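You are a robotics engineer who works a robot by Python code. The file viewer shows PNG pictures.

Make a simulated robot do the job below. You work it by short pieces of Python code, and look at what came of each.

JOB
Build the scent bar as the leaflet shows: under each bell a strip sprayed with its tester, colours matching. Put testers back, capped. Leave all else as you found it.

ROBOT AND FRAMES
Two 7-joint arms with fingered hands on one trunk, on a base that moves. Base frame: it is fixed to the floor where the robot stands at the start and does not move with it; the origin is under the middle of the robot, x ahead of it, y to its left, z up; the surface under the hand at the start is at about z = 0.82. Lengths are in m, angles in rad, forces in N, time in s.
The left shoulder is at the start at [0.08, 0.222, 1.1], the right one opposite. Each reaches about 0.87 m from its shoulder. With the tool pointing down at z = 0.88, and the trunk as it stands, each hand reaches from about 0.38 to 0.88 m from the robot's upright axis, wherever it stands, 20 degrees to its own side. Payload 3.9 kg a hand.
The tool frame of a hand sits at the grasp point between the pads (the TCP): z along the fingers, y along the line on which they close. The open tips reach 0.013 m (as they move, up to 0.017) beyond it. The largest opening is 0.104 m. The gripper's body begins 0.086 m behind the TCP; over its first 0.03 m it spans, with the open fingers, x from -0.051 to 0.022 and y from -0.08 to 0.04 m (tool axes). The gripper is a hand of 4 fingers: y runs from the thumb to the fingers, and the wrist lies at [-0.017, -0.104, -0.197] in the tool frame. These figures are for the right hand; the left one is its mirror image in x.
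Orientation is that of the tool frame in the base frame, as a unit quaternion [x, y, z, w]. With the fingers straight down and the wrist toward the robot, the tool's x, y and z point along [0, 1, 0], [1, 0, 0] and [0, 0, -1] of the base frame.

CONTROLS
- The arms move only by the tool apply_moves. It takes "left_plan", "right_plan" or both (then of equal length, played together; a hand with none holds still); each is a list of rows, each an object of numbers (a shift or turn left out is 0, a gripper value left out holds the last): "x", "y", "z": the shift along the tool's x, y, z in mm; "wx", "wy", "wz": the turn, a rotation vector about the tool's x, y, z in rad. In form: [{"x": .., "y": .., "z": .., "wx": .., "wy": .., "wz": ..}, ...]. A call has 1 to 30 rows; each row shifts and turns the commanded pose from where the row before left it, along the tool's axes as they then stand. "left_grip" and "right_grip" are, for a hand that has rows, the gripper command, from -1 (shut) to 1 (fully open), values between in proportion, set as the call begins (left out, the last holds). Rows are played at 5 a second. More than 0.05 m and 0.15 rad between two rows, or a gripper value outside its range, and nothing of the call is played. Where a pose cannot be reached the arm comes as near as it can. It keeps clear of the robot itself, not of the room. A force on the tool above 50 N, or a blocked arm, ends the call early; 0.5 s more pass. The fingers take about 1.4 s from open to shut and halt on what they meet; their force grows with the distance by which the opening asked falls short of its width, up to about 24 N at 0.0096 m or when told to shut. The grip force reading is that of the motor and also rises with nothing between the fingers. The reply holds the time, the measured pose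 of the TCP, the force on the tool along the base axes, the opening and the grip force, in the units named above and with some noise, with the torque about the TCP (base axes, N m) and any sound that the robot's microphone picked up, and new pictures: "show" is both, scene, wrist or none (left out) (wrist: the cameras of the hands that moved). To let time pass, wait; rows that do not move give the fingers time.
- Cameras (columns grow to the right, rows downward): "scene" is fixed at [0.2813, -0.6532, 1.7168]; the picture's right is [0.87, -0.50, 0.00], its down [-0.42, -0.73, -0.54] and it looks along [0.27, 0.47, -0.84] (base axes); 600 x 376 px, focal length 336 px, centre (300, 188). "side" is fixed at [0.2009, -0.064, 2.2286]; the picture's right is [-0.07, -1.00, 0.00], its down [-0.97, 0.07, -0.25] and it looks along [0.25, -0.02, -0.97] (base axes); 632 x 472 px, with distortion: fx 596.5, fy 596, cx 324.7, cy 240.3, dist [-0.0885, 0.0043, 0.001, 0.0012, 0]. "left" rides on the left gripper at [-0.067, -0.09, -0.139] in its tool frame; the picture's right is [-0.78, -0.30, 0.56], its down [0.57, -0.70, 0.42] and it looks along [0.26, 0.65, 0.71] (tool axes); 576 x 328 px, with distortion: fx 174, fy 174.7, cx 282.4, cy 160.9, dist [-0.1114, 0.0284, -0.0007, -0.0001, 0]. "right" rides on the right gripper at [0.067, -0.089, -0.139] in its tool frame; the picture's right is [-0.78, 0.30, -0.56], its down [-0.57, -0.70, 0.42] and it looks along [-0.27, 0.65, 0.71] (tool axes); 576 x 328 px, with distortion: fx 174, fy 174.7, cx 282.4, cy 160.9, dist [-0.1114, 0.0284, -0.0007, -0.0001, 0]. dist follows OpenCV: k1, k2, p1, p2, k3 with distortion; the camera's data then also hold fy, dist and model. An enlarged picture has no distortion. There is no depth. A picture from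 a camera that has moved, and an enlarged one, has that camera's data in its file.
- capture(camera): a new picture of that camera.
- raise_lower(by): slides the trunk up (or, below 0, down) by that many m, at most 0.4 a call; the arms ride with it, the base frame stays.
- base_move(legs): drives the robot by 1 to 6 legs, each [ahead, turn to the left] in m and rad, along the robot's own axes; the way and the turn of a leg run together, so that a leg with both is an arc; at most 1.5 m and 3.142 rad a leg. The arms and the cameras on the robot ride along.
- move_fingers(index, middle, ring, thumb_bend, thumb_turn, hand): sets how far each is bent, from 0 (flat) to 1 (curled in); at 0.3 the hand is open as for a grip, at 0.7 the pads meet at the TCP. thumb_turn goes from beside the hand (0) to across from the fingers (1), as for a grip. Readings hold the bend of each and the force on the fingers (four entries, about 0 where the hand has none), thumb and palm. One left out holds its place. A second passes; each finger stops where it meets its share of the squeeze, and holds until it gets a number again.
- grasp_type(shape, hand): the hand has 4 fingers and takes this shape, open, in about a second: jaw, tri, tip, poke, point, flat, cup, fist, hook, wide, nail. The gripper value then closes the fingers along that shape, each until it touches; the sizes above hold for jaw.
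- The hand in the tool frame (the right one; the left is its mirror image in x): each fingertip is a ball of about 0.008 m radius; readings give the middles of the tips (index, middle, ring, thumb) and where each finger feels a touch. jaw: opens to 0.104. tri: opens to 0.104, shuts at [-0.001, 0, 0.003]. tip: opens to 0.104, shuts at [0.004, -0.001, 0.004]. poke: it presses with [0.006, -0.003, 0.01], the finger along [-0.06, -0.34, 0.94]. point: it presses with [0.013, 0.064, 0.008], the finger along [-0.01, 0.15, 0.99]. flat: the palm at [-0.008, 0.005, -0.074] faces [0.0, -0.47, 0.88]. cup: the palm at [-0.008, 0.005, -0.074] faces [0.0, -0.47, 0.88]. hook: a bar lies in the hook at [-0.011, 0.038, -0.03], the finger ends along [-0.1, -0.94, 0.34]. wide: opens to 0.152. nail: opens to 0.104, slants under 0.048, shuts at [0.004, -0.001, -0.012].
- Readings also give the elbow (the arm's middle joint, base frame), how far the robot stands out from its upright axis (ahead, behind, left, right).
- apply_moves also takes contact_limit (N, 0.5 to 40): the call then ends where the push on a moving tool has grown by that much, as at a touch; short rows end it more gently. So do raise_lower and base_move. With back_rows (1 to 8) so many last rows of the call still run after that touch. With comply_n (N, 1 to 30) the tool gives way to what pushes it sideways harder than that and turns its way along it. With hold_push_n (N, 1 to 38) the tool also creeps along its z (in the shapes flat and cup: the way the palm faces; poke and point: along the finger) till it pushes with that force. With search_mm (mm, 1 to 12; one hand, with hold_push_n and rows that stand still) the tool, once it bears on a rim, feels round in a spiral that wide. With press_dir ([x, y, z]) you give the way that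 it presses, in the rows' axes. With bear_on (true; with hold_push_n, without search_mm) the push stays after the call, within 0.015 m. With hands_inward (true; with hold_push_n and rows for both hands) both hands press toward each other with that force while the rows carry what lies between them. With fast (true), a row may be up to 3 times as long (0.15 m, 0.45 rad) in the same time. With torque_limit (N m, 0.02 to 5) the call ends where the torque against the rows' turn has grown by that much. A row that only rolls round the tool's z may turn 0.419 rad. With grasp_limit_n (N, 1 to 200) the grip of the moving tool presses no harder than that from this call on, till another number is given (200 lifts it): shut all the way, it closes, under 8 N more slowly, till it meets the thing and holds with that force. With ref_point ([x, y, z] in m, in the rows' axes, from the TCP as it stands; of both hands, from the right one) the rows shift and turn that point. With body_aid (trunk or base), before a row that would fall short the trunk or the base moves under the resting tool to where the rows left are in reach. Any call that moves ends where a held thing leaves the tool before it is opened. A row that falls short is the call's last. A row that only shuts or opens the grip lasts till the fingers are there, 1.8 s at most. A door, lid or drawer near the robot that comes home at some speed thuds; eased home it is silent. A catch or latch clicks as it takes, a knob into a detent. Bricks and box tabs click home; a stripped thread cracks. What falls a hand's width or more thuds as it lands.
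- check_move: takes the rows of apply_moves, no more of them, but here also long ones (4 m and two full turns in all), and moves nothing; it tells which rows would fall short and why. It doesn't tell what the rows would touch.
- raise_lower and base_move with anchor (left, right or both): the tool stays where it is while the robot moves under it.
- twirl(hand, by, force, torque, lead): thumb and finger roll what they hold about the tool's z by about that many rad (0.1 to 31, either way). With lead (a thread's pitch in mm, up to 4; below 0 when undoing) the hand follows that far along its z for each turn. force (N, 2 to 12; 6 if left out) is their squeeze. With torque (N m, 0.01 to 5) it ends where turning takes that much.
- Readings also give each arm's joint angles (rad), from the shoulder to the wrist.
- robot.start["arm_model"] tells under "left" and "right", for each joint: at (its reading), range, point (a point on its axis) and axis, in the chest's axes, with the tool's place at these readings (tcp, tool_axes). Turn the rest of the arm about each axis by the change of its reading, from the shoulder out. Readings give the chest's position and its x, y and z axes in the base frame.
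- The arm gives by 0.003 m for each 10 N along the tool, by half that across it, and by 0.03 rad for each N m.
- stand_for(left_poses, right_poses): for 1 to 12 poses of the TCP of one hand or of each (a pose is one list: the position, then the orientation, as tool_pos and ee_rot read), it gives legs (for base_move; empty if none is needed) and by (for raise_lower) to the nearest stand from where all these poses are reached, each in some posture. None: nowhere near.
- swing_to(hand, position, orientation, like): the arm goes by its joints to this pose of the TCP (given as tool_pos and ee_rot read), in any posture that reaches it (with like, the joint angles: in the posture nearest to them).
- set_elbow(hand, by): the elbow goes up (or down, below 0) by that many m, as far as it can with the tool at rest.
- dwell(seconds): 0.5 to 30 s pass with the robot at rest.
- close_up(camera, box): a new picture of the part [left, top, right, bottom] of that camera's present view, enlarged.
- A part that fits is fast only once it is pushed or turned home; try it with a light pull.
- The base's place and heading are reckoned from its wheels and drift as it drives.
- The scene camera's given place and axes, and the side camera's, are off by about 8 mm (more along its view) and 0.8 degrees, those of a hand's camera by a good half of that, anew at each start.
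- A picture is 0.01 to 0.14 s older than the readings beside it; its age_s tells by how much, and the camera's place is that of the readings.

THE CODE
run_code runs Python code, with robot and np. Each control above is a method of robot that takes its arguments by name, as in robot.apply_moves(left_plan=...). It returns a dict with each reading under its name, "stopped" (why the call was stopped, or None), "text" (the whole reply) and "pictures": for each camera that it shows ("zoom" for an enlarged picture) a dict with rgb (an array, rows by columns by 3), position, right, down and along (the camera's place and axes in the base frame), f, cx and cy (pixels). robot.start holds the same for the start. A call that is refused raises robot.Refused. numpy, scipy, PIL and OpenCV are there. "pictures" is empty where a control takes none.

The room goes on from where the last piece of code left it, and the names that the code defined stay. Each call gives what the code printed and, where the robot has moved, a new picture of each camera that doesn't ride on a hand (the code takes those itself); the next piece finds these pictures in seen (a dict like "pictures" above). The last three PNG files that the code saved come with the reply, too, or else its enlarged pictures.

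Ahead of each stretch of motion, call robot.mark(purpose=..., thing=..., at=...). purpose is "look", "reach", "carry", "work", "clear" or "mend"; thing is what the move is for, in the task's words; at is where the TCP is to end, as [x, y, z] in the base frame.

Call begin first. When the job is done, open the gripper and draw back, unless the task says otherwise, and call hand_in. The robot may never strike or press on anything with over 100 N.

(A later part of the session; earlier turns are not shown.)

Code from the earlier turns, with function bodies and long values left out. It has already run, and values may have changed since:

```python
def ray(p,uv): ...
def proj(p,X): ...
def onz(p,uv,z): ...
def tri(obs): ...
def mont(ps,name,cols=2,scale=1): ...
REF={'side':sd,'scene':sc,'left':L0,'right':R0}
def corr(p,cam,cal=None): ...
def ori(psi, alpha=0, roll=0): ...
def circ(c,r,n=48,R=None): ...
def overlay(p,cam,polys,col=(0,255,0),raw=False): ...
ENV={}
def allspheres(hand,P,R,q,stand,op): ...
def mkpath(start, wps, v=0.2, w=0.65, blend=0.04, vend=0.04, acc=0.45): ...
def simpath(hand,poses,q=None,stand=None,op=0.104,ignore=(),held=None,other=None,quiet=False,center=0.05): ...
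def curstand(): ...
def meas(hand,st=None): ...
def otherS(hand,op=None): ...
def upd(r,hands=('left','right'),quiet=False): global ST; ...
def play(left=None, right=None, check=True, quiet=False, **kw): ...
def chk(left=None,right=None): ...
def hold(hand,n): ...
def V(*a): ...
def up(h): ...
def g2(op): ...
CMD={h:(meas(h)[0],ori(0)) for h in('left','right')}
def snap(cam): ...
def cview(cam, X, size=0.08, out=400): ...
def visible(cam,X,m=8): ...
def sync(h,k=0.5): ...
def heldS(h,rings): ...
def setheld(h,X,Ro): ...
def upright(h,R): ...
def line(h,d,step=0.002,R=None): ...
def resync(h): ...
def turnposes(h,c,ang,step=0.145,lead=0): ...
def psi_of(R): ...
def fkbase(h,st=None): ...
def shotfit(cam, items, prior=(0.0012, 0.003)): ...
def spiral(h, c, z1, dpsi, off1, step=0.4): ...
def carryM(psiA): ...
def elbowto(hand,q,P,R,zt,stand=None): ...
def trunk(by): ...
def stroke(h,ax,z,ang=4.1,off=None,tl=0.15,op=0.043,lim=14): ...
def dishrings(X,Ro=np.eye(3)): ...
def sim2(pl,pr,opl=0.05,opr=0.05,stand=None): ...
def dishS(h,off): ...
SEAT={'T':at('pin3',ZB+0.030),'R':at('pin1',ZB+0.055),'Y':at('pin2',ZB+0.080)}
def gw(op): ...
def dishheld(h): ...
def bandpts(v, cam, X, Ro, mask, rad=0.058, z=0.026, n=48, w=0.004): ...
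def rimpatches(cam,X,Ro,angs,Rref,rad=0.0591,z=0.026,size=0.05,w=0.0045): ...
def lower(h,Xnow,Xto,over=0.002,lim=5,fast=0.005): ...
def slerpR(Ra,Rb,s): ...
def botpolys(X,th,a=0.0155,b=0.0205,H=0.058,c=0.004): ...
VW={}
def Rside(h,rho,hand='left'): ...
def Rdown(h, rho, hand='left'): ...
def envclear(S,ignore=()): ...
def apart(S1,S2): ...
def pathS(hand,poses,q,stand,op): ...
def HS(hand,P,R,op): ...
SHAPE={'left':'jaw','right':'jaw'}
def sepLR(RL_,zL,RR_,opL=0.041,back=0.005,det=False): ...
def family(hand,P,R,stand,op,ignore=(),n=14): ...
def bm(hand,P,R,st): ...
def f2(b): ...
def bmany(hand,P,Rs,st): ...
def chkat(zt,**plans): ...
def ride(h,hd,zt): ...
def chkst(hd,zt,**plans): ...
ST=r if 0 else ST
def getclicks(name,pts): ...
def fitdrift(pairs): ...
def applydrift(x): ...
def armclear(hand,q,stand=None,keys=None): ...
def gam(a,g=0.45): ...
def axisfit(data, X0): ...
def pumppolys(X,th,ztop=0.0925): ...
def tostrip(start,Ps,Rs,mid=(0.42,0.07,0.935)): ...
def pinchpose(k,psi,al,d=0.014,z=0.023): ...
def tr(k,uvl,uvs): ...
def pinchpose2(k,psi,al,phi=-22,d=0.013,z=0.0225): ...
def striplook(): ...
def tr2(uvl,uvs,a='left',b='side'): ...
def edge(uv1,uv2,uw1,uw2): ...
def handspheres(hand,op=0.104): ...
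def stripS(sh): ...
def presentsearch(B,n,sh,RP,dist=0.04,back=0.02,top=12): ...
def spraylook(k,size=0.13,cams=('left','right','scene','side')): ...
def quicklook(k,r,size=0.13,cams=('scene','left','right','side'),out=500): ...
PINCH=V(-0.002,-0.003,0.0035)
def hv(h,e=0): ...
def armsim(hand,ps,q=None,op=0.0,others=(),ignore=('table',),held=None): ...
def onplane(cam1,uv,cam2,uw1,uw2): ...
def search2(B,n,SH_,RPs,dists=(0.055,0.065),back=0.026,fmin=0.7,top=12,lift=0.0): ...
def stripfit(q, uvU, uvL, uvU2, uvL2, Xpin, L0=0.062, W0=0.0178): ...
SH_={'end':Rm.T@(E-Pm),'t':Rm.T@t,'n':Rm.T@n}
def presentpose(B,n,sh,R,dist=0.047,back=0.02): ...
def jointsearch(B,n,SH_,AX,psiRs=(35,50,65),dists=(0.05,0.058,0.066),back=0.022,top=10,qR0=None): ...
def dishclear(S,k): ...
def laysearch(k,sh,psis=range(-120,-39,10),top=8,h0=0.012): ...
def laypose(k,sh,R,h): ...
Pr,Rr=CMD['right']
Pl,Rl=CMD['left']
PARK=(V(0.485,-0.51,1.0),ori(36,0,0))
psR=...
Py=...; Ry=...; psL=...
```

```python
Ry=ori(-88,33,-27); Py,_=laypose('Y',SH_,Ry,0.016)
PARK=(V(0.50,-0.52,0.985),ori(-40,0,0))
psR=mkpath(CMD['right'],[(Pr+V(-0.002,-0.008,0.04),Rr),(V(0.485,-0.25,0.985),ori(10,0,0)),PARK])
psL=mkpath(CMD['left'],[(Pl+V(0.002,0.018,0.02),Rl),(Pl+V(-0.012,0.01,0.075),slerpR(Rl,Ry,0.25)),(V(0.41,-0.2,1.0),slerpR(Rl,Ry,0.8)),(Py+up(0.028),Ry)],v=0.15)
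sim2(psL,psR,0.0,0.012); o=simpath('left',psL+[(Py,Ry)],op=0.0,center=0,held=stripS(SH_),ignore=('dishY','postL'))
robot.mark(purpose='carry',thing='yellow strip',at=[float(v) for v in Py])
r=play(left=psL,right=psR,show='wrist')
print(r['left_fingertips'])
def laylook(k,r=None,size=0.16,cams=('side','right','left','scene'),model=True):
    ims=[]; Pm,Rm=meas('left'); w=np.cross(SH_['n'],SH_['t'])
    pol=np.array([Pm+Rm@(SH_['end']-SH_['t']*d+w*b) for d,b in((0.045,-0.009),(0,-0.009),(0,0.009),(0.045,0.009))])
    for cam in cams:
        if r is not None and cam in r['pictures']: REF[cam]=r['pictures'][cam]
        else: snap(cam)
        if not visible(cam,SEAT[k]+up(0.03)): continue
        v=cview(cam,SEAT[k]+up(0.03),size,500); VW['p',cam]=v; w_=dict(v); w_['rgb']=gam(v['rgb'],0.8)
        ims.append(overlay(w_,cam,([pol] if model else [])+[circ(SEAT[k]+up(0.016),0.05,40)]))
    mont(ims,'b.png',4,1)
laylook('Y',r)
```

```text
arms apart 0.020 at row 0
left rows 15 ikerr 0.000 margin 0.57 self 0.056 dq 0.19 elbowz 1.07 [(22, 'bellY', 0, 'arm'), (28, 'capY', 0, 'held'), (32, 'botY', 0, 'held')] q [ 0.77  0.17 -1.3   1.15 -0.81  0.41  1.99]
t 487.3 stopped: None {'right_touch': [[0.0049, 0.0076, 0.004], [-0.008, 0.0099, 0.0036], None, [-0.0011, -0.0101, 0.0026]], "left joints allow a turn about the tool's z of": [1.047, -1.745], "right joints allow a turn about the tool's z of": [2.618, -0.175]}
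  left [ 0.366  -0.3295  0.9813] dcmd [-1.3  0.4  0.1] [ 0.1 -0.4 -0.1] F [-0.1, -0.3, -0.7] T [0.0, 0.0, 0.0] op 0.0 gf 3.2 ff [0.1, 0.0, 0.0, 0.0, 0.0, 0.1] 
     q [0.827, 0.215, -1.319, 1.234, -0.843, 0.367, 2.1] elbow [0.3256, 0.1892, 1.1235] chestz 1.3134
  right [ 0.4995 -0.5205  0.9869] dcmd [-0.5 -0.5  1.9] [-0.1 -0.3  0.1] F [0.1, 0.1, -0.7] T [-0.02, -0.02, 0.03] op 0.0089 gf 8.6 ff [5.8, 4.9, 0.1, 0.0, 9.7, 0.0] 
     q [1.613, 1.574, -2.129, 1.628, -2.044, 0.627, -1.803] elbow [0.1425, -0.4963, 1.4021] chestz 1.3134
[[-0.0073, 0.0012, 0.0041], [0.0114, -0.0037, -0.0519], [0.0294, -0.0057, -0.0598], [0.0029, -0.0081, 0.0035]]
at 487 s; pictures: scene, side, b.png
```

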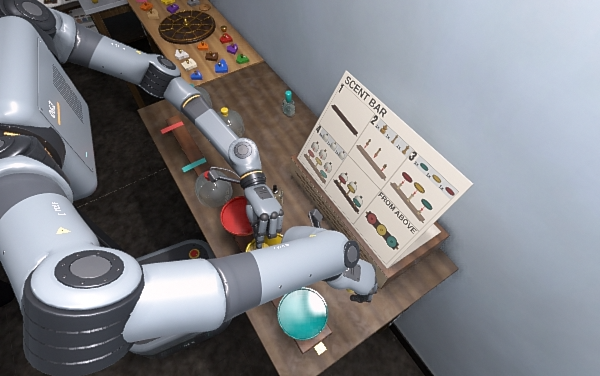

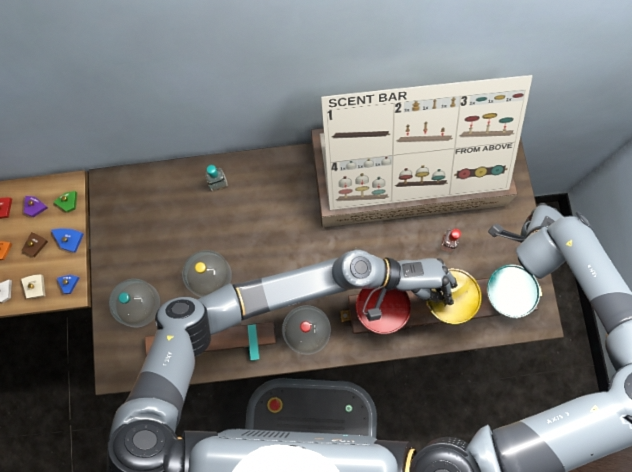

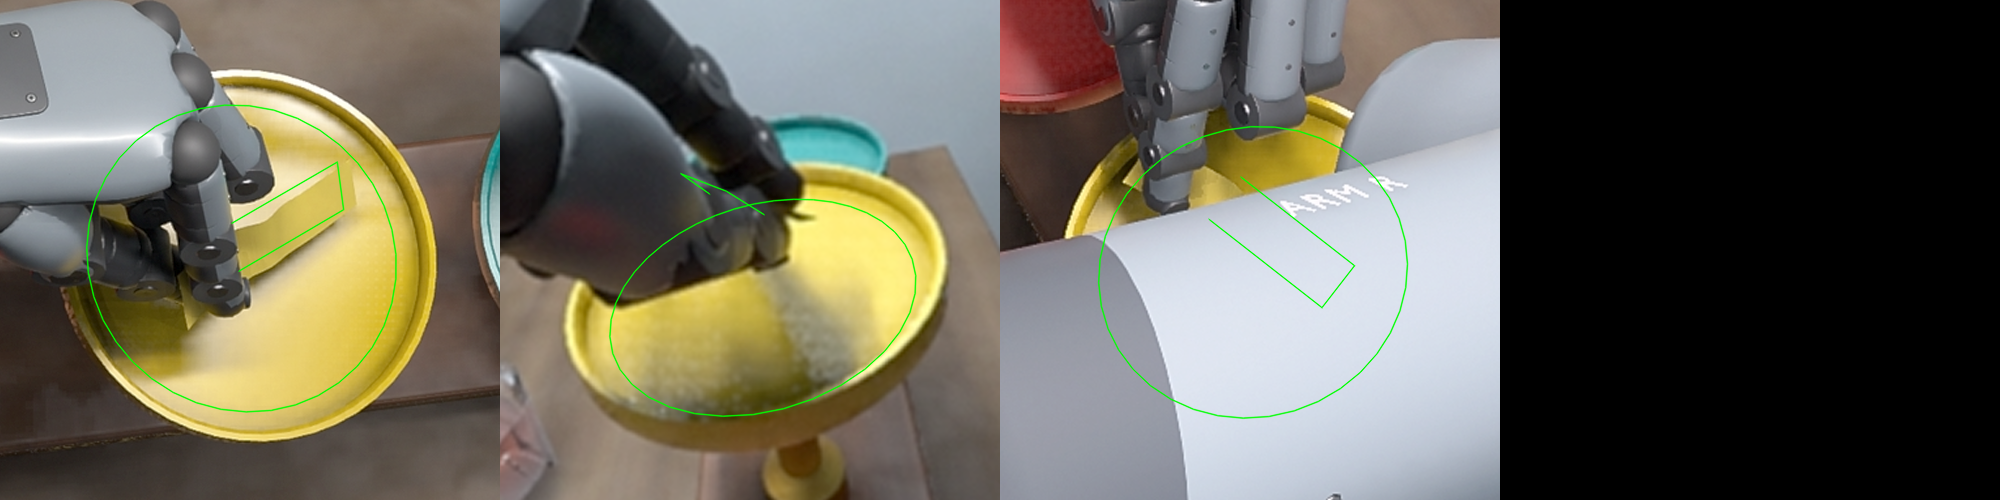

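```python
import inspect
np.set_printoptions(precision=4,suppress=True)
print({h:(CMD[h][0],psi_of(CMD[h][1])) for h in CMD})
print(Py,Ry); print(SH_); print(PINCH); print(SHAPE)
print(ENV)
print({k:v for k,v in ST.items() if k not in('pictures','text')})
laylook('Y')
```

```text
{'left': (array([ 0.3673, -0.3299,  0.9812]), np.float64(-71.57317169594818)), 'right': (array([ 0.5  , -0.52 ,  0.985]), np.float64(-40.0))}
[ 0.3673 -0.3299  0.9532] [[ 0.8905  0.2764 -0.3615]
 [ 0.0311 -0.8295 -0.5576]
 [-0.454   0.4853 -0.7473]]
{'end': array([0.0318, 0.0383, 0.0357]), 't': array([0.4891, 0.6897, 0.534 ]), 'n': array([-0.7769,  0.6228, -0.0928])}
[-0.002  -0.003   0.0035]
{'left': 'tip', 'right': 'jaw'}
{'table': ('box', array([ 0.5245, -0.0623,  0.7887]), array([0.277, 0.556, 0.03 ]), array([[ 0.9981, -0.062 ,  0.    ],
       [ 0.062 ,  0.9981,  0.    ],
       [ 0.    ,  0.    ,  1.    ]])), 'wall': ('box', array([ 0.9115, -0.0554,  1.2   ]), array([0.1, 1.5, 1.2]), array([[ 0.9981, -0.062 ,  0.    ],
       [ 0.062 ,  0.9981,  0.    ],
       [ 0.    ,  0.    ,  1.    ]])), 'lbox': ('box', array([ 0.7088, -0.2998,  0.8617]), array([0.112, 0.23 , 0.043]), array([[ 0.9981, -0.062 ,  0.    ],
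       [ 0.062 ,  0.9981,  0.    ],
       [ 0.    ,  0.    ,  1.    ]])), 'leaflet': ('box', array([ 0.6838, -0.3017,  1.035 ]), array([0.158, 0.211, 0.003]), array([[ 0.5041, -0.062 , -0.8614],
       [ 0.0313,  0.9981, -0.0535],
       [ 0.8631,  0.    ,  0.5051]])), 'board': ('box', array([ 0.3747, -0.3518,  0.8277]), array([0.044, 0.219, 0.009]), array([[ 0.9981, -0.062 ,  0.    ],
       [ 0.062 ,  0.9981,  0.    ],
       [ 0.    ,  0.    ,  1.    ]])), 'rail': ('box', array([0.3232, 0.1993, 0.8297]), array([0.025, 0.149, 0.011]), array([[ 0.9981, -0.062 ,  0.    ],
       [ 0.062 ,  0.9981,  0.    ],
       [ 0.    ,  0.    ,  1.    ]])), 'table2': ('box', array([0.5991, 0.8455, 0.86  ]), array([0.2 , 0.35, 0.05]), array([[ 0.9987, -0.0503,  0.    ],
       [ 0.0503,  0.9987,  0.    ],
       [ 0.    ,  0.    ,  1.    ]])), 'bellR': ('cyl', array([ 0.3299, -0.0289]), 0.055, 0.8187, 0.8936999999999999), 'knobR': ('cyl', array([ 0.3299, -0.0289]), 0.012, 0.8187, np.float64(0.9214123581769424)), 'botR': ('cyl', array([ 0.5191, -0.3794]), 0.025, 0.8187, 0.8816999999999999), 'capR': ('cyl', array([ 0.5191, -0.3794]), 0.0105, 0.8187, np.float64(0.9184420657581196)), 'bellY': ('cyl', array([0.4738, 0.1995]), 0.055, 0.8187, 0.8936999999999999), 'knobY': ('cyl', array([0.4738, 0.1995]), 0.012, 0.8187, np.float64(0.9214094067160143)), 'botY': ('cyl', array([ 0.486 , -0.1553]), 0.025, 0.8187, 0.8816999999999999), 'capY': ('cyl', array([ 0.486 , -0.1553]), 0.009, 0.8187, 0.9147), 'bellT': ('cyl', array([0.4148, 0.3708]), 0.055, 0.8187, 0.8936999999999999), 'knobT': ('cyl', array([0.4148, 0.3708]), 0.012, 0.8187, np.float64(0.9214078547184956)), 'botT': ('cyl', array([0.7061, 0.1727]), 0.025, 0.8187, 0.8816999999999999), 'capT': ('cyl', array([0.7061, 0.1727]), 0.0105, 0.8187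, np.float64(0.9182801244702892)), 'postL': ('cyl', array([ 0.3743, -0.3519]), 0.015, np.float64(0.8373303412996441), np.float64(0.9293303412996441)), 'postM': ('cyl', array([ 0.3654, -0.202 ]), 0.015, 0.839, 0.9059999999999999), 'postS': ('cyl', array([ 0.3841, -0.5013]), 0.015, 0.839, 0.881), 'dishT': ('cyl', array([ 0.3841, -0.5013]), 0.0602, np.float64(0.869), np.float64(0.894)), 'dishR': ('cyl', array([ 0.3654, -0.2019]), 0.0602, np.float64(0.894), np.float64(0.919)), 'dishY': ('cyl', array([ 0.3747, -0.3518]), 0.0602, np.float64(0.9189999999999999), np.float64(0.944))}
{'stopped': None, 't': 487.3, 'left_tool_pos': [0.366, -0.3295, 0.9813], 'left_ee_rot': [0.932, 0.081, -0.216, 0.279], 'left_ft_force': [-0.1, -0.3, -0.7], 'left_torque': [0.0, 0.0, 0.0], 'left_opening': 0.0, 'left_gripper_force': 3.2, 'left_shape': 'tip', 'left_bend': [0.7, 0.97, 0.99, 0.7, 1.0], 'left_finger forces': [0.1, 0.0, 0.0, 0.0, 0.0, 0.1], 'left_fingertips': [[-0.0073, 0.0012, 0.0041], [0.0114, -0.0037, -0.0519], [0.0294, -0.0057, -0.0598], [0.0029, -0.0081, 0.0035]], 'left_joint angles': [0.827, 0.215, -1.319, 1.234, -0.843, 0.367, 2.1], 'left_elbow': [0.3256, 0.1892, 1.1235], 'right_tool_pos': [0.4995, -0.5205, 0.9869], 'right_ee_rot': [0.906, 0.423, 0.002, 0.002], 'right_ft_force': [0.1, 0.1, -0.7], 'right_torque': [-0.02, -0.02, 0.03], 'right_opening': 0.0089, 'right_gripper_force': 8.6, 'right_shape': 'jaw', 'right_bend': [0.67, 0.65, 0.71, 0.65, 1.0], 'right_finger forces': [5.8, 4.9, 0.1, 0.0, 9.7, 0.0], 'right_fingertips': [[0.008, 0.0116, 0.0033], [-0.0111, 0.0138, 0.0041], [-0.0302, 0.005, -0.0004], [-0.0007, -0.0153, 0.0026]], 'right_touch': [[0.0049, 0.0076, 0.004], [-0.008, 0.0099, 0.0036], None, [-0.0011, -0.0101, 0.0026]], 'right_joint angles': [1.613, 1.574, -2.129, 1.628,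 -2.044, 0.627, -1.803], 'right_elbow': [0.1425, -0.4963, 1.4021], "left joints allow a turn about the tool's z of": [1.047, -1.745], "right joints allow a turn about the tool's z of": [2.618, -0.175], 'trunk travel left (down, up)': [-0.765, 0.175], 'robot x, y, heading': [0.0018, 0.0019, -0.108], 'stands out': [0.597, 0.235, 0.3, 0.545], 'chest position': [-0.0006, -0.0004, 1.3134], 'chest axes': [[0.994, -0.1092, -0.0002], [0.1092, 0.994, -0.0002], [0.0002, 0.0002, 1.0]]}
at 487 s; pictures: b.png
```

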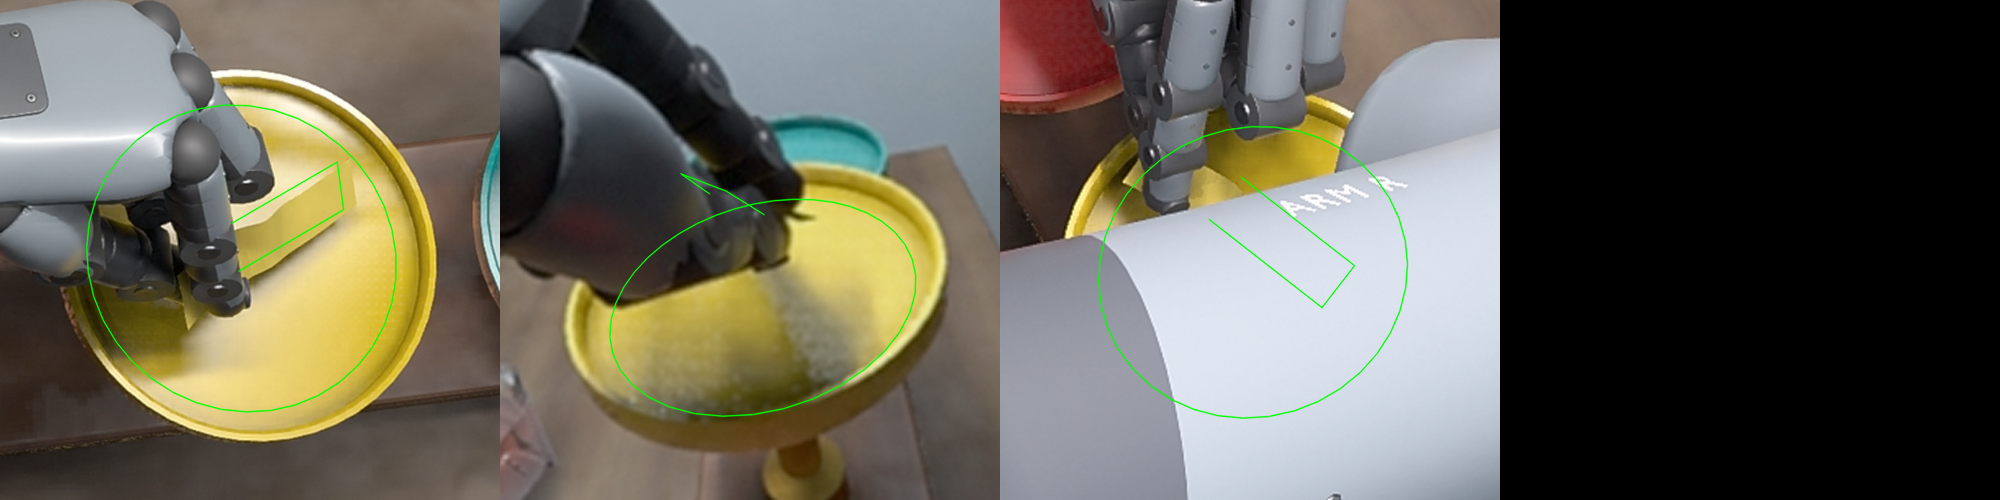

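```python
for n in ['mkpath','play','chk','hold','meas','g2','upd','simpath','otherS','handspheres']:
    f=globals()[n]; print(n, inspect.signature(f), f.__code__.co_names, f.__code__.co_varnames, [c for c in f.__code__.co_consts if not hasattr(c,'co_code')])
for op in (0.0,0.008,0.012,0.016,0.02):
    print(op, round(dishclear(HS('left',Py,Ry,op),'Y'),4), g2(op))
t=Ry@SH_['t']; n=Ry@SH_['n']; print('t',t,'n',n)
print('pinch',Py+Ry@PINCH,'end',Py+Ry@SH_['end'], SEAT['Y'])
print('thumb',Py+Ry@V(0.0029,-0.0081,0.0035),'index',Py+Ry@V(-0.0073,0.0012,0.0041))
```

```text
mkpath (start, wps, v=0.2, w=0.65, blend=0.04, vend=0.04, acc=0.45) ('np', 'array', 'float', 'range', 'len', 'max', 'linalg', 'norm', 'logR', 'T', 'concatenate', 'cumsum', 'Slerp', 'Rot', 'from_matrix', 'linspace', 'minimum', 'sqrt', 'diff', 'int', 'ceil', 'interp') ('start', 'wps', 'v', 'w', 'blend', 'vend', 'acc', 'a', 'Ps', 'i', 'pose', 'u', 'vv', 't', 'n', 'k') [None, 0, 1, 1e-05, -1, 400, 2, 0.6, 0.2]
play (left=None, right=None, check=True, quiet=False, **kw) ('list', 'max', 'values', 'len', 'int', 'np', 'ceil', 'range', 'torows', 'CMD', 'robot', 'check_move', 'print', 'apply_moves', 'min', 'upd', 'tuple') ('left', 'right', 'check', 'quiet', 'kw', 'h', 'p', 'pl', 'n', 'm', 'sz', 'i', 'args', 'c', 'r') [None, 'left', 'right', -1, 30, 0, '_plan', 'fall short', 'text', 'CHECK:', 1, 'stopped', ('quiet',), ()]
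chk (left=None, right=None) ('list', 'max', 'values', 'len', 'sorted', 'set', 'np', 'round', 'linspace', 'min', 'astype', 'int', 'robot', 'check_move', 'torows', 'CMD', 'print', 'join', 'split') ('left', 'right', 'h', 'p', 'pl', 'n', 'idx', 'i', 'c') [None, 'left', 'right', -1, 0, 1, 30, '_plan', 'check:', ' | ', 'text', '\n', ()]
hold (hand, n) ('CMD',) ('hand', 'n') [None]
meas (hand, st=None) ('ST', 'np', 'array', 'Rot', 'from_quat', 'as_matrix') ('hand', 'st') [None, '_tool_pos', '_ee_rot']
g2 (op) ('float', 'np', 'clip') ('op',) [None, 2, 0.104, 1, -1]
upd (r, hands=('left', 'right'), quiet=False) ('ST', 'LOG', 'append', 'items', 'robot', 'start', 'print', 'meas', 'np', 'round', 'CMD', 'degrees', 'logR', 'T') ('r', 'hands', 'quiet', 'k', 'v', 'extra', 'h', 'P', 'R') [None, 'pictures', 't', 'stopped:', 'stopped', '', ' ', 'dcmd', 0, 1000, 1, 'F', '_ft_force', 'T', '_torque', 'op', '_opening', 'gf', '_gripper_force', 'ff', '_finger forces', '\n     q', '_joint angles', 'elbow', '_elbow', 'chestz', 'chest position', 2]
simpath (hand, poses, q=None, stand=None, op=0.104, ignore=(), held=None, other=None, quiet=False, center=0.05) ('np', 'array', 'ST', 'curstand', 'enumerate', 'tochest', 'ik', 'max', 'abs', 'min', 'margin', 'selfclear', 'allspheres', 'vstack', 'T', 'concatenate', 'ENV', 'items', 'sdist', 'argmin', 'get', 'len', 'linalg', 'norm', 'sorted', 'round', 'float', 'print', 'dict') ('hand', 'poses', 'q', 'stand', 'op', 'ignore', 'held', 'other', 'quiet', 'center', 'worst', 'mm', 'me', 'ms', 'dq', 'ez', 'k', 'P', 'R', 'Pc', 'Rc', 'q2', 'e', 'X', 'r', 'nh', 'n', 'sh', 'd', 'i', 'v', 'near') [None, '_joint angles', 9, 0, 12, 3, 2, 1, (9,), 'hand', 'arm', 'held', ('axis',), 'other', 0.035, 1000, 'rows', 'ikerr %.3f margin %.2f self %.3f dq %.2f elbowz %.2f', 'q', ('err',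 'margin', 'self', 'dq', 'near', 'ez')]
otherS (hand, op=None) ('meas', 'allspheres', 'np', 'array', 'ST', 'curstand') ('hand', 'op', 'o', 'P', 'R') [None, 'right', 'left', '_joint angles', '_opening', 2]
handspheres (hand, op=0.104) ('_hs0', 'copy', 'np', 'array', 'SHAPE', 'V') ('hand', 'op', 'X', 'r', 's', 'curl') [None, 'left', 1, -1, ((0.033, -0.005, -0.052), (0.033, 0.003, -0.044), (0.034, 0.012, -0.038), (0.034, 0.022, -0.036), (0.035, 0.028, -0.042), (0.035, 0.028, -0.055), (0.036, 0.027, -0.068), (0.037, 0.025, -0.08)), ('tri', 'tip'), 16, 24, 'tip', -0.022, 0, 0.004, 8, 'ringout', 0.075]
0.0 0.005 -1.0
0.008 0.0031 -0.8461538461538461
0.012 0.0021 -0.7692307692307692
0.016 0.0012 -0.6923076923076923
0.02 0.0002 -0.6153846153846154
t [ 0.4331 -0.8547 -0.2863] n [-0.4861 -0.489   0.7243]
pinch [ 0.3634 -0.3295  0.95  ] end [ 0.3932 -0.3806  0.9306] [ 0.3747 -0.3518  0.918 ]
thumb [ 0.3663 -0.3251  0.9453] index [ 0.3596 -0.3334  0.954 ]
at 487 s; pictures: none, as the robot has not moved
```

```python
robot.mark(purpose='carry',thing='yellow strip',at=[float(x) for x in Py])
Pg=Py+up(0.001)+V(0.001,0.001,0)
r=play(left=mkpath(CMD['left'],[(Pg,Ry)],v=0.04,vend=0.02),contact_limit=3)
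if not r['stopped']:
    robot.mark(purpose='clear',thing='yellow strip',at=[float(x) for x in Pg])
    r=play(left=hold('left',3),left_grip=g2(0.013),contact_limit=3)
laylook('Y',model=False)
print(ST['left_fingertips'])
```

```text
t 489.2 stopped: stopped in row 4 (left hand): the force on the tool changed by as much as was asked; the commanded pose now lies on the row's line, as far along as the tool got {'left_touch': [None, None, None, [0.0099, -0.0117, 0.0124]], 'right_touch': [[0.0049, 0.0082, 0.004], [-0.0089, 0.0087, 0.0039], None, [-0.0008, -0.0096, 0.0024]], "left joints allow a turn about the tool's z of": [0.873, -1.745], 'stopped in row 4 (left hand)': "the force on the tool changed by as much as was asked; the commanded pose now lies on the row's line, as far along as the tool got"}
  left [ 0.3675 -0.33    0.9569] dcmd [-0.8 -1.1  2.7] [ 0.1 -0.4 -0.1] F [0.1, -0.8, 1.2] T [-0.01, 0.03, 0.02] op 0.0 gf 2.8 ff [0.1, 0.0, 0.0, 0.1, 1.4, 0.0] 
     q [0.773, 0.171, -1.299, 1.159, -0.824, 0.4, 2.005] elbow [0.3108, 0.1835, 1.1118] chestz 1.3134
[[-0.0073, 0.0012, 0.0041], [0.0114, -0.0037, -0.0519], [0.0294, -0.0057, -0.0598], [0.0029, -0.0081, 0.0035]]
at 489 s; pictures: scene, side, b.png
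```

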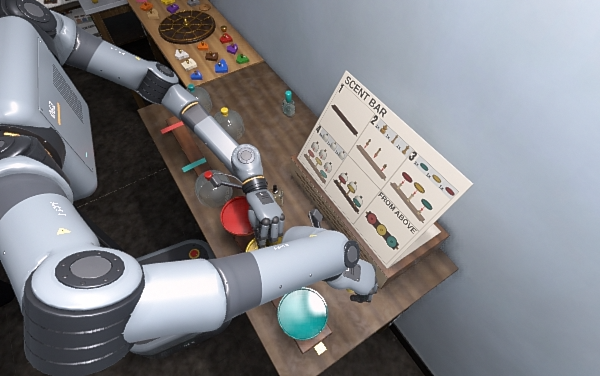

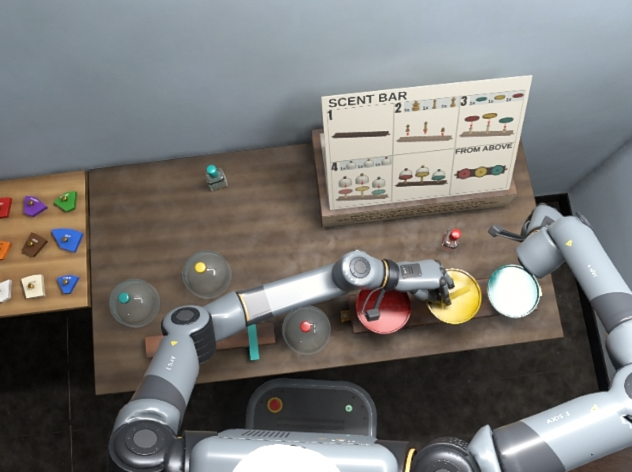

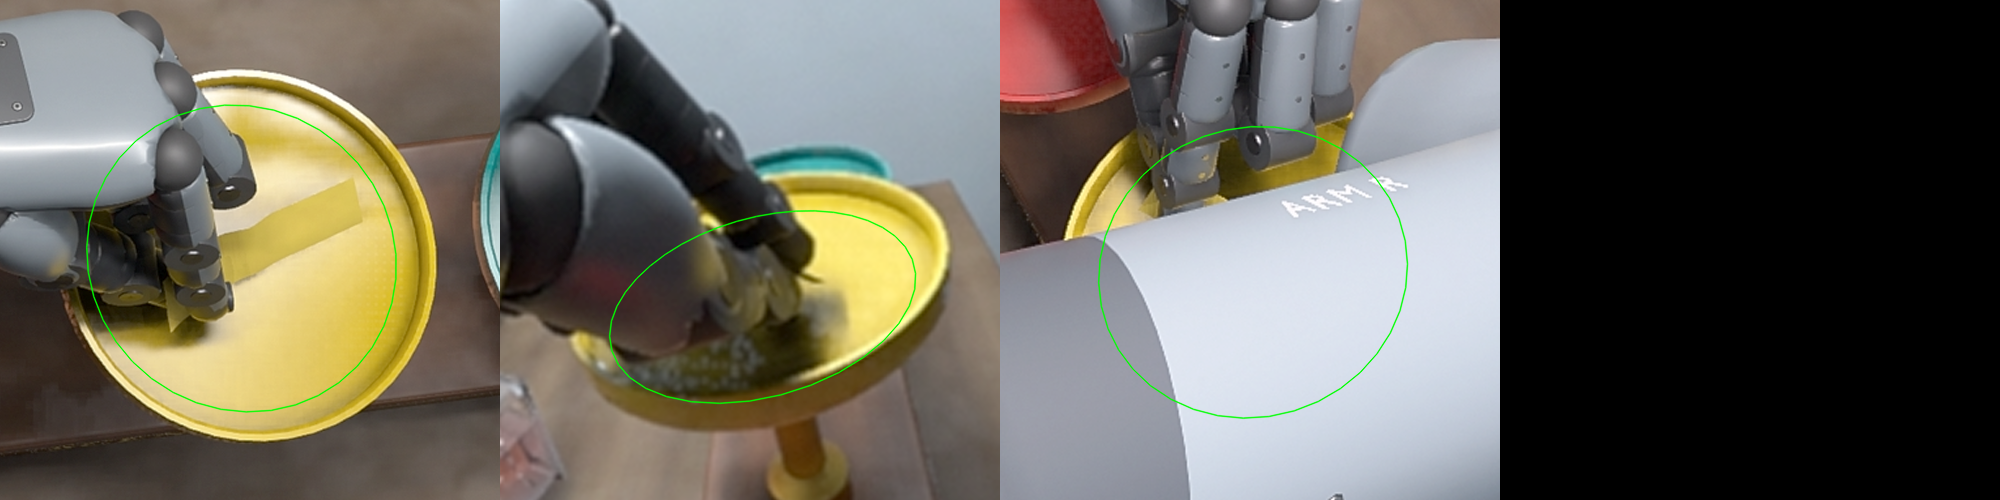

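```python
P0=CMD['left'][0].copy()
Pm,_=meas('left')
Pg=P0+up(0.0065)
robot.mark(purpose='clear',thing='yellow strip',at=[float(x) for x in Pg])
r=play(left=[(P0+up(0.004),Ry),(Pg,Ry),(Pg,Ry),(Pg,Ry)],left_grip=g2(0.014))
laylook('Y',model=False)
print(ST['left_fingertips'])
```

```text
t 490.2 stopped: None {'left_mean force': [-0.13, -0.08, 0.23], 'right_mean force': [0.13, 0.03, 0.17], 'right_touch': [[0.0051, 0.0079, 0.0048], [-0.0084, 0.0097, 0.004], None, [-0.0006, -0.0101, 0.003]], "left joints allow a turn about the tool's z of": [1.047, -1.745]}
  left [ 0.3669 -0.3309  0.9639] dcmd [-1.4 -2.   3.2] [ 0.1 -0.4 -0.1] F [0.1, -0.3, -0.1] T [0.0, 0.01, -0.04] op 0.012 gf 0.0 ff [0.0, 0.0, 0.0, 0.0, 0.0, 0.0] 
     q [0.787, 0.183, -1.306, 1.18, -0.827, 0.391, 2.028] elbow [0.3144, 0.187, 1.1127] chestz 1.3134
[[-0.0084, 0.0153, 0.0049], [0.0111, -0.004, -0.045], [0.0304, -0.0073, -0.0535], [0.0003, -0.0155, 0.0038]]
at 490 s; pictures: scene, side, b.png
```

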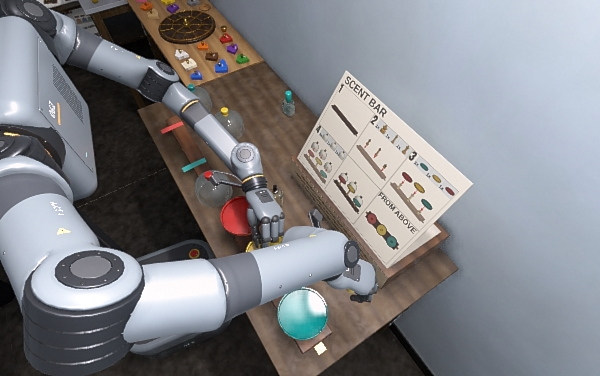

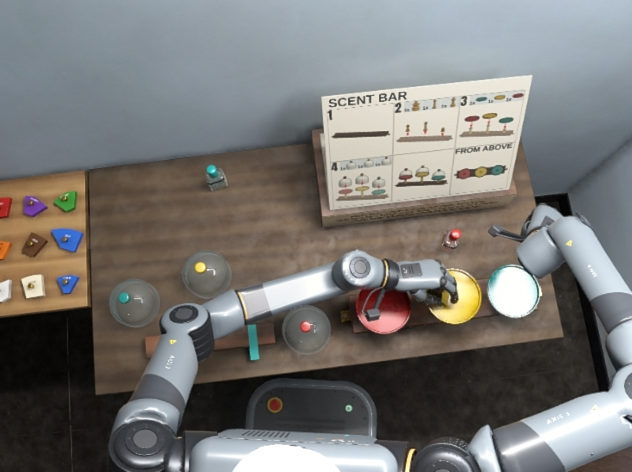

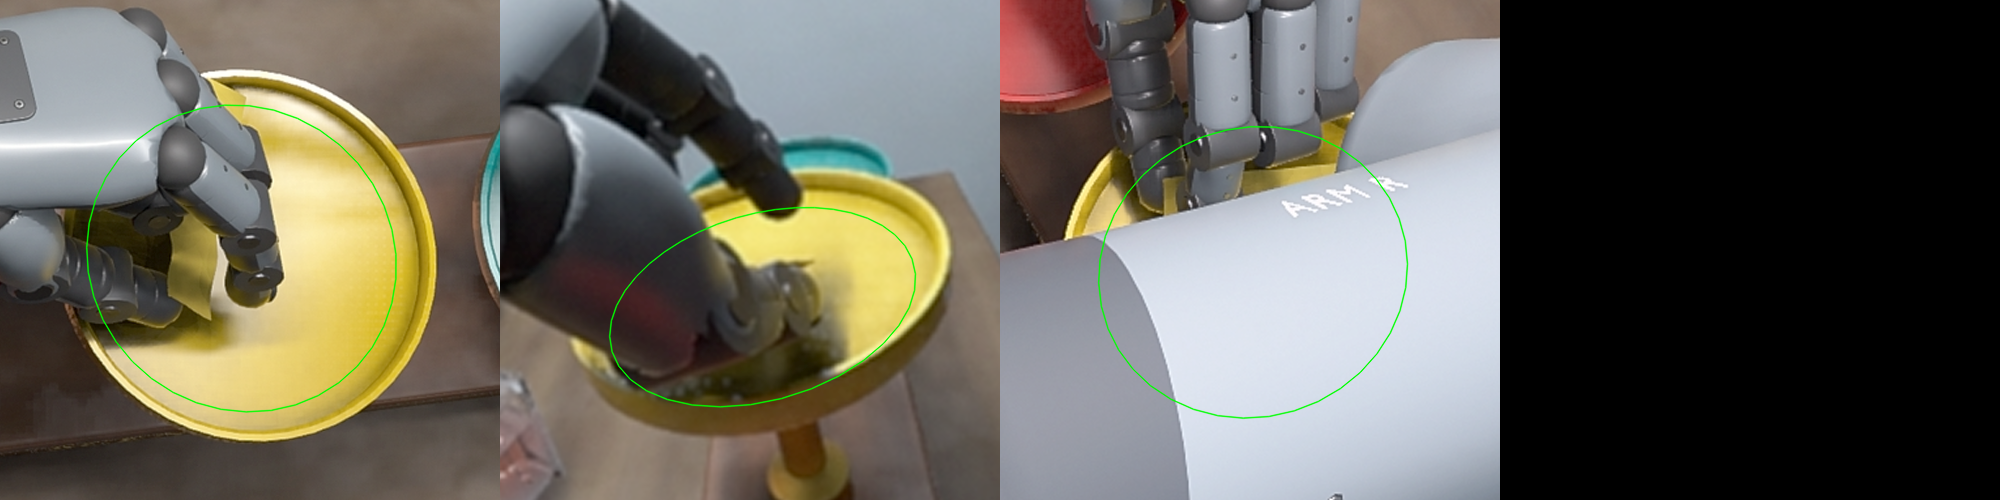

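```python
ims=[]
for cam,sz in(('side',0.14),('scene',0.14),('left',0.14),('right',0.16)):
    snap(cam)
    X=SEAT['Y']+V(0.015,0.015,0.03)
    print(cam,visible(cam,X))
    if visible(cam,X):
        v=cview(cam,X,sz,800); VW['p',cam]=v; ims.append(gam(v['rgb'],0.8))
print([type(i) for i in ims])
from PIL import Image
Image.fromarray(np.hstack(ims[:2]).astype(np.uint8)).save('a.png')
Image.fromarray(np.hstack(ims[2:]).astype(np.uint8)).save('b.png')
```

```text
side True
scene True
left True
right False
[<class 'numpy.ndarray'>, <class 'numpy.ndarray'>, <class 'numpy.ndarray'>]
at 490 s; pictures: a.png, b.png
```

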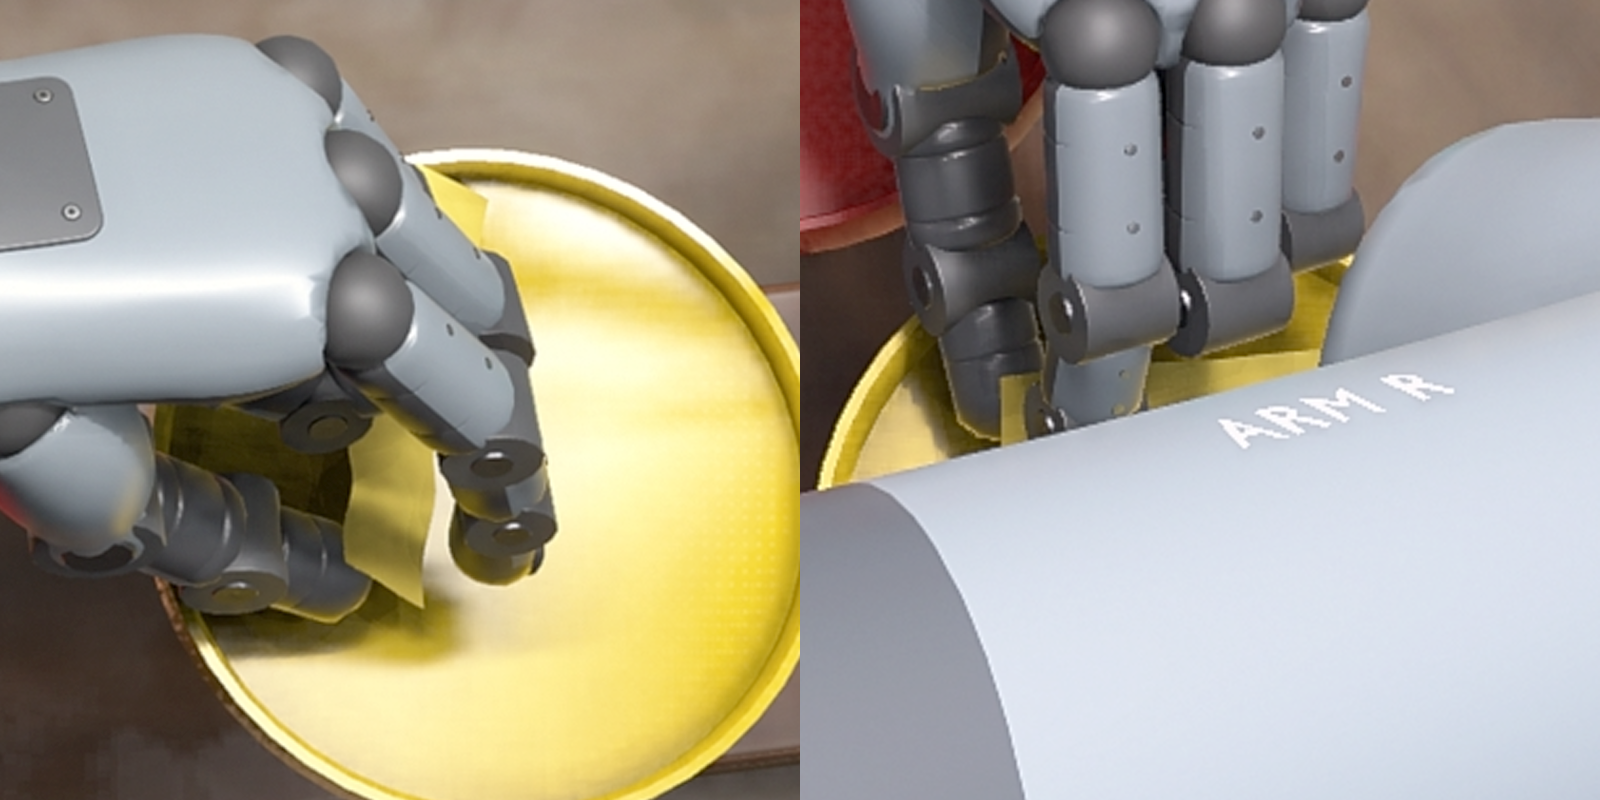

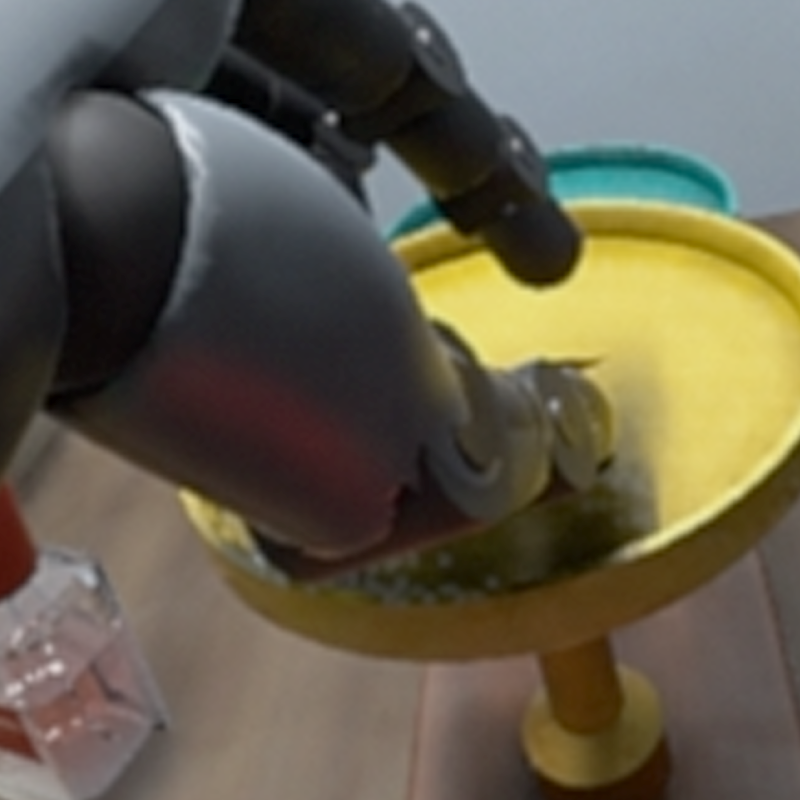

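```python
P0=CMD['left'][0].copy()
P1=P0+V(-0.011,-0.011,0.008)
print(dishclear(HS('left',P1+up(0.003),Ry,0.012),'Y'))
pl=mkpath(CMD['left'],[(P1,Ry)],v=0.03,vend=0.02)
chk(left=pl)
robot.mark(purpose='carry',thing='yellow strip',at=[float(x) for x in P1])
r=play(left=pl,contact_limit=3)
def dishlook(k,size=0.15,cams=('side','scene','left','right')):
    ims=[]
    for cam in cams:
        snap(cam); X=SEAT[k]+V(0,0,0.026)
        if visible(cam,X):
            v=cview(cam,X,size,640); VW['p',cam]=v; w_=dict(v); w_['rgb']=gam(v['rgb'],0.8); ims.append(overlay(w_,cam,[circ(SEAT[k]+up(0.016),0.05,40)]))
    mont(ims,'b.png',3,1)
dishlook('Y')
```

```text
0.020627603205576446
check: every row is in reach
t 491.5 stopped: None {'right_touch': [[0.0059, 0.008, 0.0046], [-0.0087, 0.0093, 0.0035], None, [-0.0017, -0.0099, 0.0026]], "left joints allow a turn about the tool's z of": [1.047, -1.745]}
  left [ 0.3561 -0.3424  0.9716] dcmd [-1.2 -2.5  2.9] [ 0.1 -0.4 -0.1] F [-0.2, 1.1, 0.4] T [0.01, -0.01, 0.04] op 0.0127 gf 0.1 ff [0.0, 0.1, 0.0, 0.0, 0.0, 0.0] 
     q [0.812, 0.173, -1.332, 1.201, -0.836, 0.351, 2.07] elbow [0.316, 0.1816, 1.119] chestz 1.3134
at 492 s; pictures: scene, side, b.png
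```

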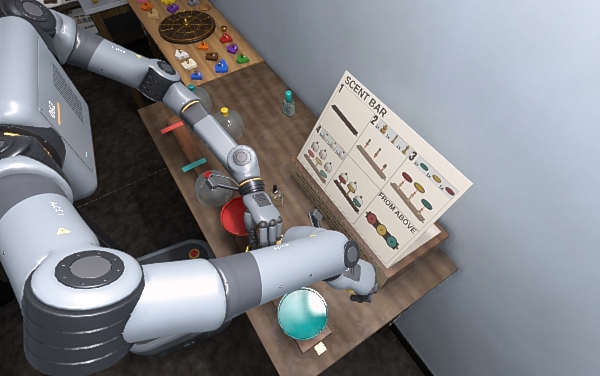

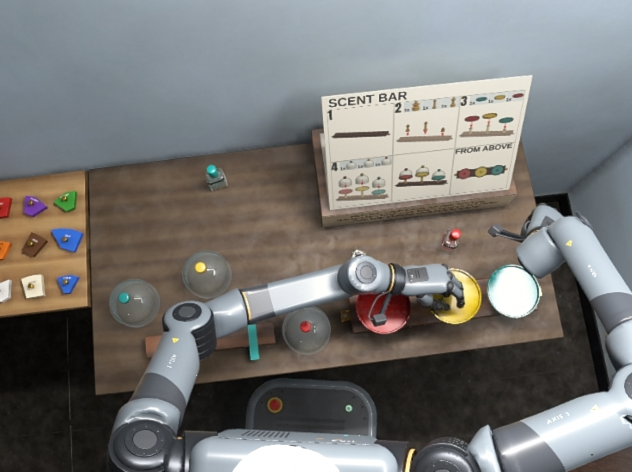

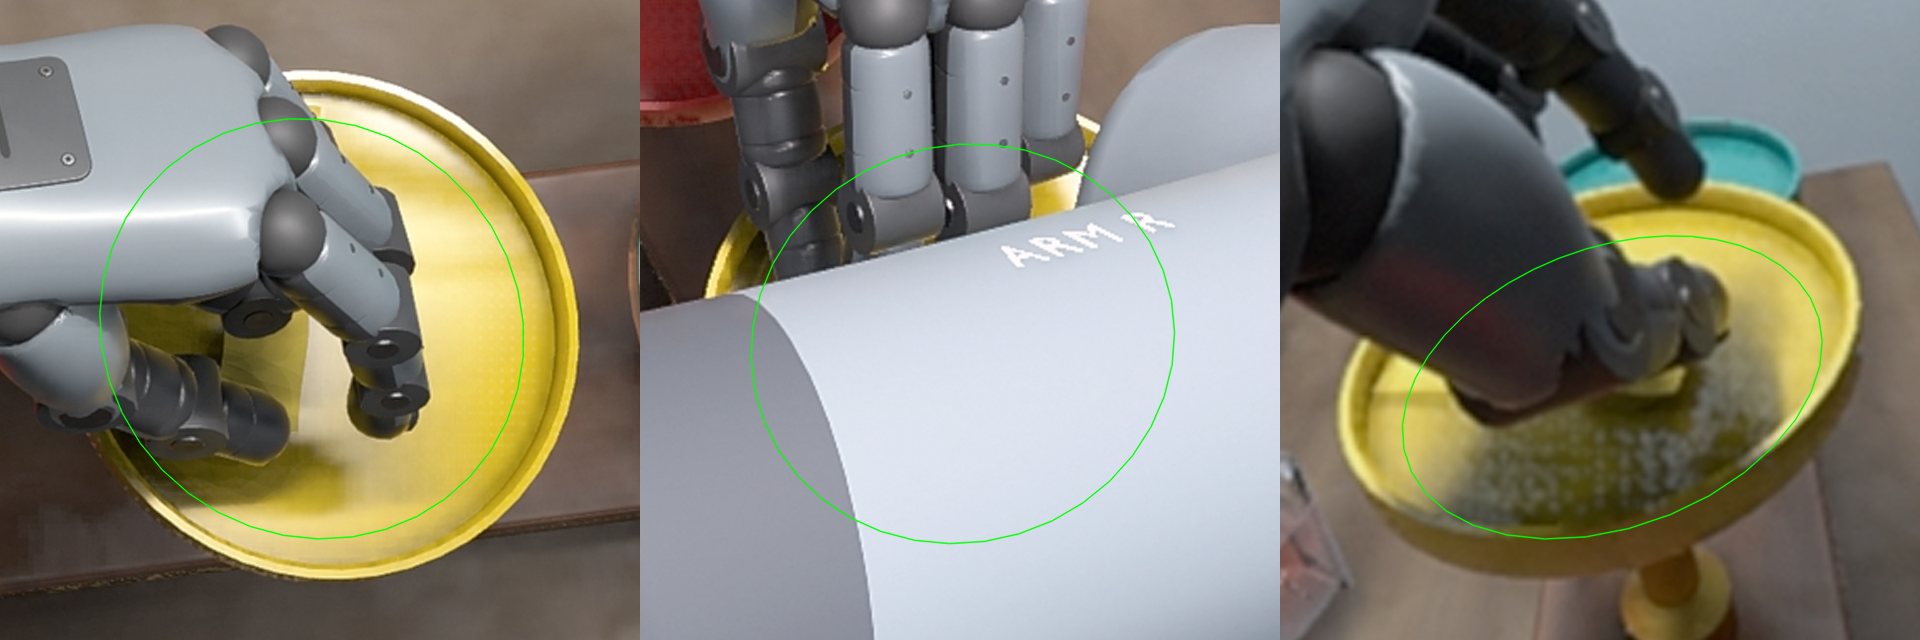

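```python
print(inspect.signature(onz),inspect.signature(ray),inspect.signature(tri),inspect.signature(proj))
v=VW['p','side']; fl=SEAT['Y'][2]+0.0165
for uv in ((320,105),(300,432),(305,320),(224,320)):
    X=onz(v,'side',uv,fl); print(uv,X,(X-SEAT['Y'])[:2]*1000)
```

```text
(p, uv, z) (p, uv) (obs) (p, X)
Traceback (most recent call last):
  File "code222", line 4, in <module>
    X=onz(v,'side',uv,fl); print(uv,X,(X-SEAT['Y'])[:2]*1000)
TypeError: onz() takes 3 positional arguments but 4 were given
at 492 s; pictures: none, as the robot has not moved
```

```python
q=corr(v,'side')
pts={}
for uv in ((320,105),(300,432),(305,320),(224,320),(312,329)):
    X=onz(q,uv,fl); pts[uv]=X; print(uv,X,(X-SEAT['Y'])[:2]*1000)
print(proj(q,SEAT['Y']+up(0.016)))
# inner floor edge points for the true centre
for uv in ((320,96),(552,340),(330,566),(480,165),(480,508)):
    X=onz(q,uv,fl); print(uv,(X-SEAT['Y'])[:2]*1000,np.hypot(*(X-SEAT['Y'])[:2])*1000)
```

```text
(320, 105) [ 0.4273 -0.3596  0.9345] [52.6369 -7.8117]
(300, 432) [ 0.3498 -0.3462  0.9345] [-24.8717   5.5255]
(305, 320) [ 0.3761 -0.3503  0.9345] [1.4456 1.4374]
(224, 320) [ 0.3772 -0.3312  0.9345] [ 2.5567 20.5288]
(312, 329) [ 0.3739 -0.3517  0.9345] [-0.7804  0.0236]
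[311.2146 326.2656]
(320, 96) [54.8102 -8.0533] 55.39869228543273
(552, 340) [ -6.6705 -56.2018] 56.59627796398828
(330, 566) [-56.5034   1.9749] 56.53786161459129
(480, 165) [ 35.9823 -44.1792] 56.97829692811819
(480, 508) [-45.0743 -34.5864] 56.8147061368325
at 492 s; pictures: none, as the robot has not moved
```

```python
Xp=V(SEAT['Y'][0]+0.006,SEAT['Y'][1]+0.0095,SEAT['Y'][2]+0.016)
Rp=ori(-88,30,-18)
TIPP=V(-0.006,-0.0003,0.0025)
Pp=Xp+up(0.008)-Rp@TIPP
pl=mkpath(CMD['left'],[(Pp+up(0.02),Rp),(Pp,Rp)],v=0.05)+[(Pp+V(-0.015,-0.007,0),Rp)]
print(armsim('left',pl,op=0.0,others=[otherS('left')],ignore=('table','dishY')))
chk(left=pl)
robot.mark(purpose='mend',thing='yellow strip',at=[float(x) for x in Pp])
r=robot.grasp_type(shape='poke',hand='left'); upd(r)
print(ST['left_fingertips'],ST['left_bend'])
for f in ST['left_fingertips']: print(Pp+Rp@V(*f))
```

```text
((np.float64(-0.001257830405403386), 'postL'), np.float64(0.09827486612477056), np.float64(0.5169445113258586), np.float64(0.00019695849168368946), array([ 0.8383,  0.1155, -1.3481,  1.085 , -0.8788,  0.3499,  1.9722]))
check: every row is in reach
t 493.1 stopped: None {'right_touch': [[0.0048, 0.0077, 0.0043], [-0.0092, 0.0087, 0.0041], None, [-0.0014, -0.0095, 0.0032]]}
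  left [ 0.3562 -0.3422  0.9718] dcmd [-1.1 -2.3  3.1] [ 0.1 -0.4 -0.1] F [-0.1, -0.8, -0.8] T [-0.01, 0.01, 0.0] op 0.0 gf 0.1 ff [0.0, 0.0, 0.1, 0.0, 0.0, 0.0] 
     q [0.812, 0.173, -1.332, 1.201, -0.836, 0.351, 2.07] elbow [0.316, 0.1816, 1.119] chestz 1.3134
  right [ 0.4996 -0.5205  0.9868] dcmd [-0.4 -0.5  1.8] [-0.3 -0.2  0.2] F [0.1, 0.0, 0.1] T [0.0, 0.01, 0.02] op 0.0089 gf 8.8 ff [5.8, 5.1, 0.1, 0.0, 9.7, 0.0] 
     q [1.613, 1.574, -2.129, 1.628, -2.044, 0.627, -1.803] elbow [0.1454, -0.4929, 1.4021] chestz 1.3134
[[-0.0072, 0.0044, 0.0035], [0.0111, -0.0027, -0.0438], [0.03, -0.0071, -0.0517], [-0.0112, -0.0005, -0.0371]] [0.7, 0.92, 0.93, 1.0, 0.95]
[ 0.3802 -0.3469  0.9438]
[ 0.4081 -0.3161  0.9737]
[ 0.4272 -0.3076  0.9723]
[ 0.3856 -0.3221  0.9761]
at 493 s; pictures: scene, side
```

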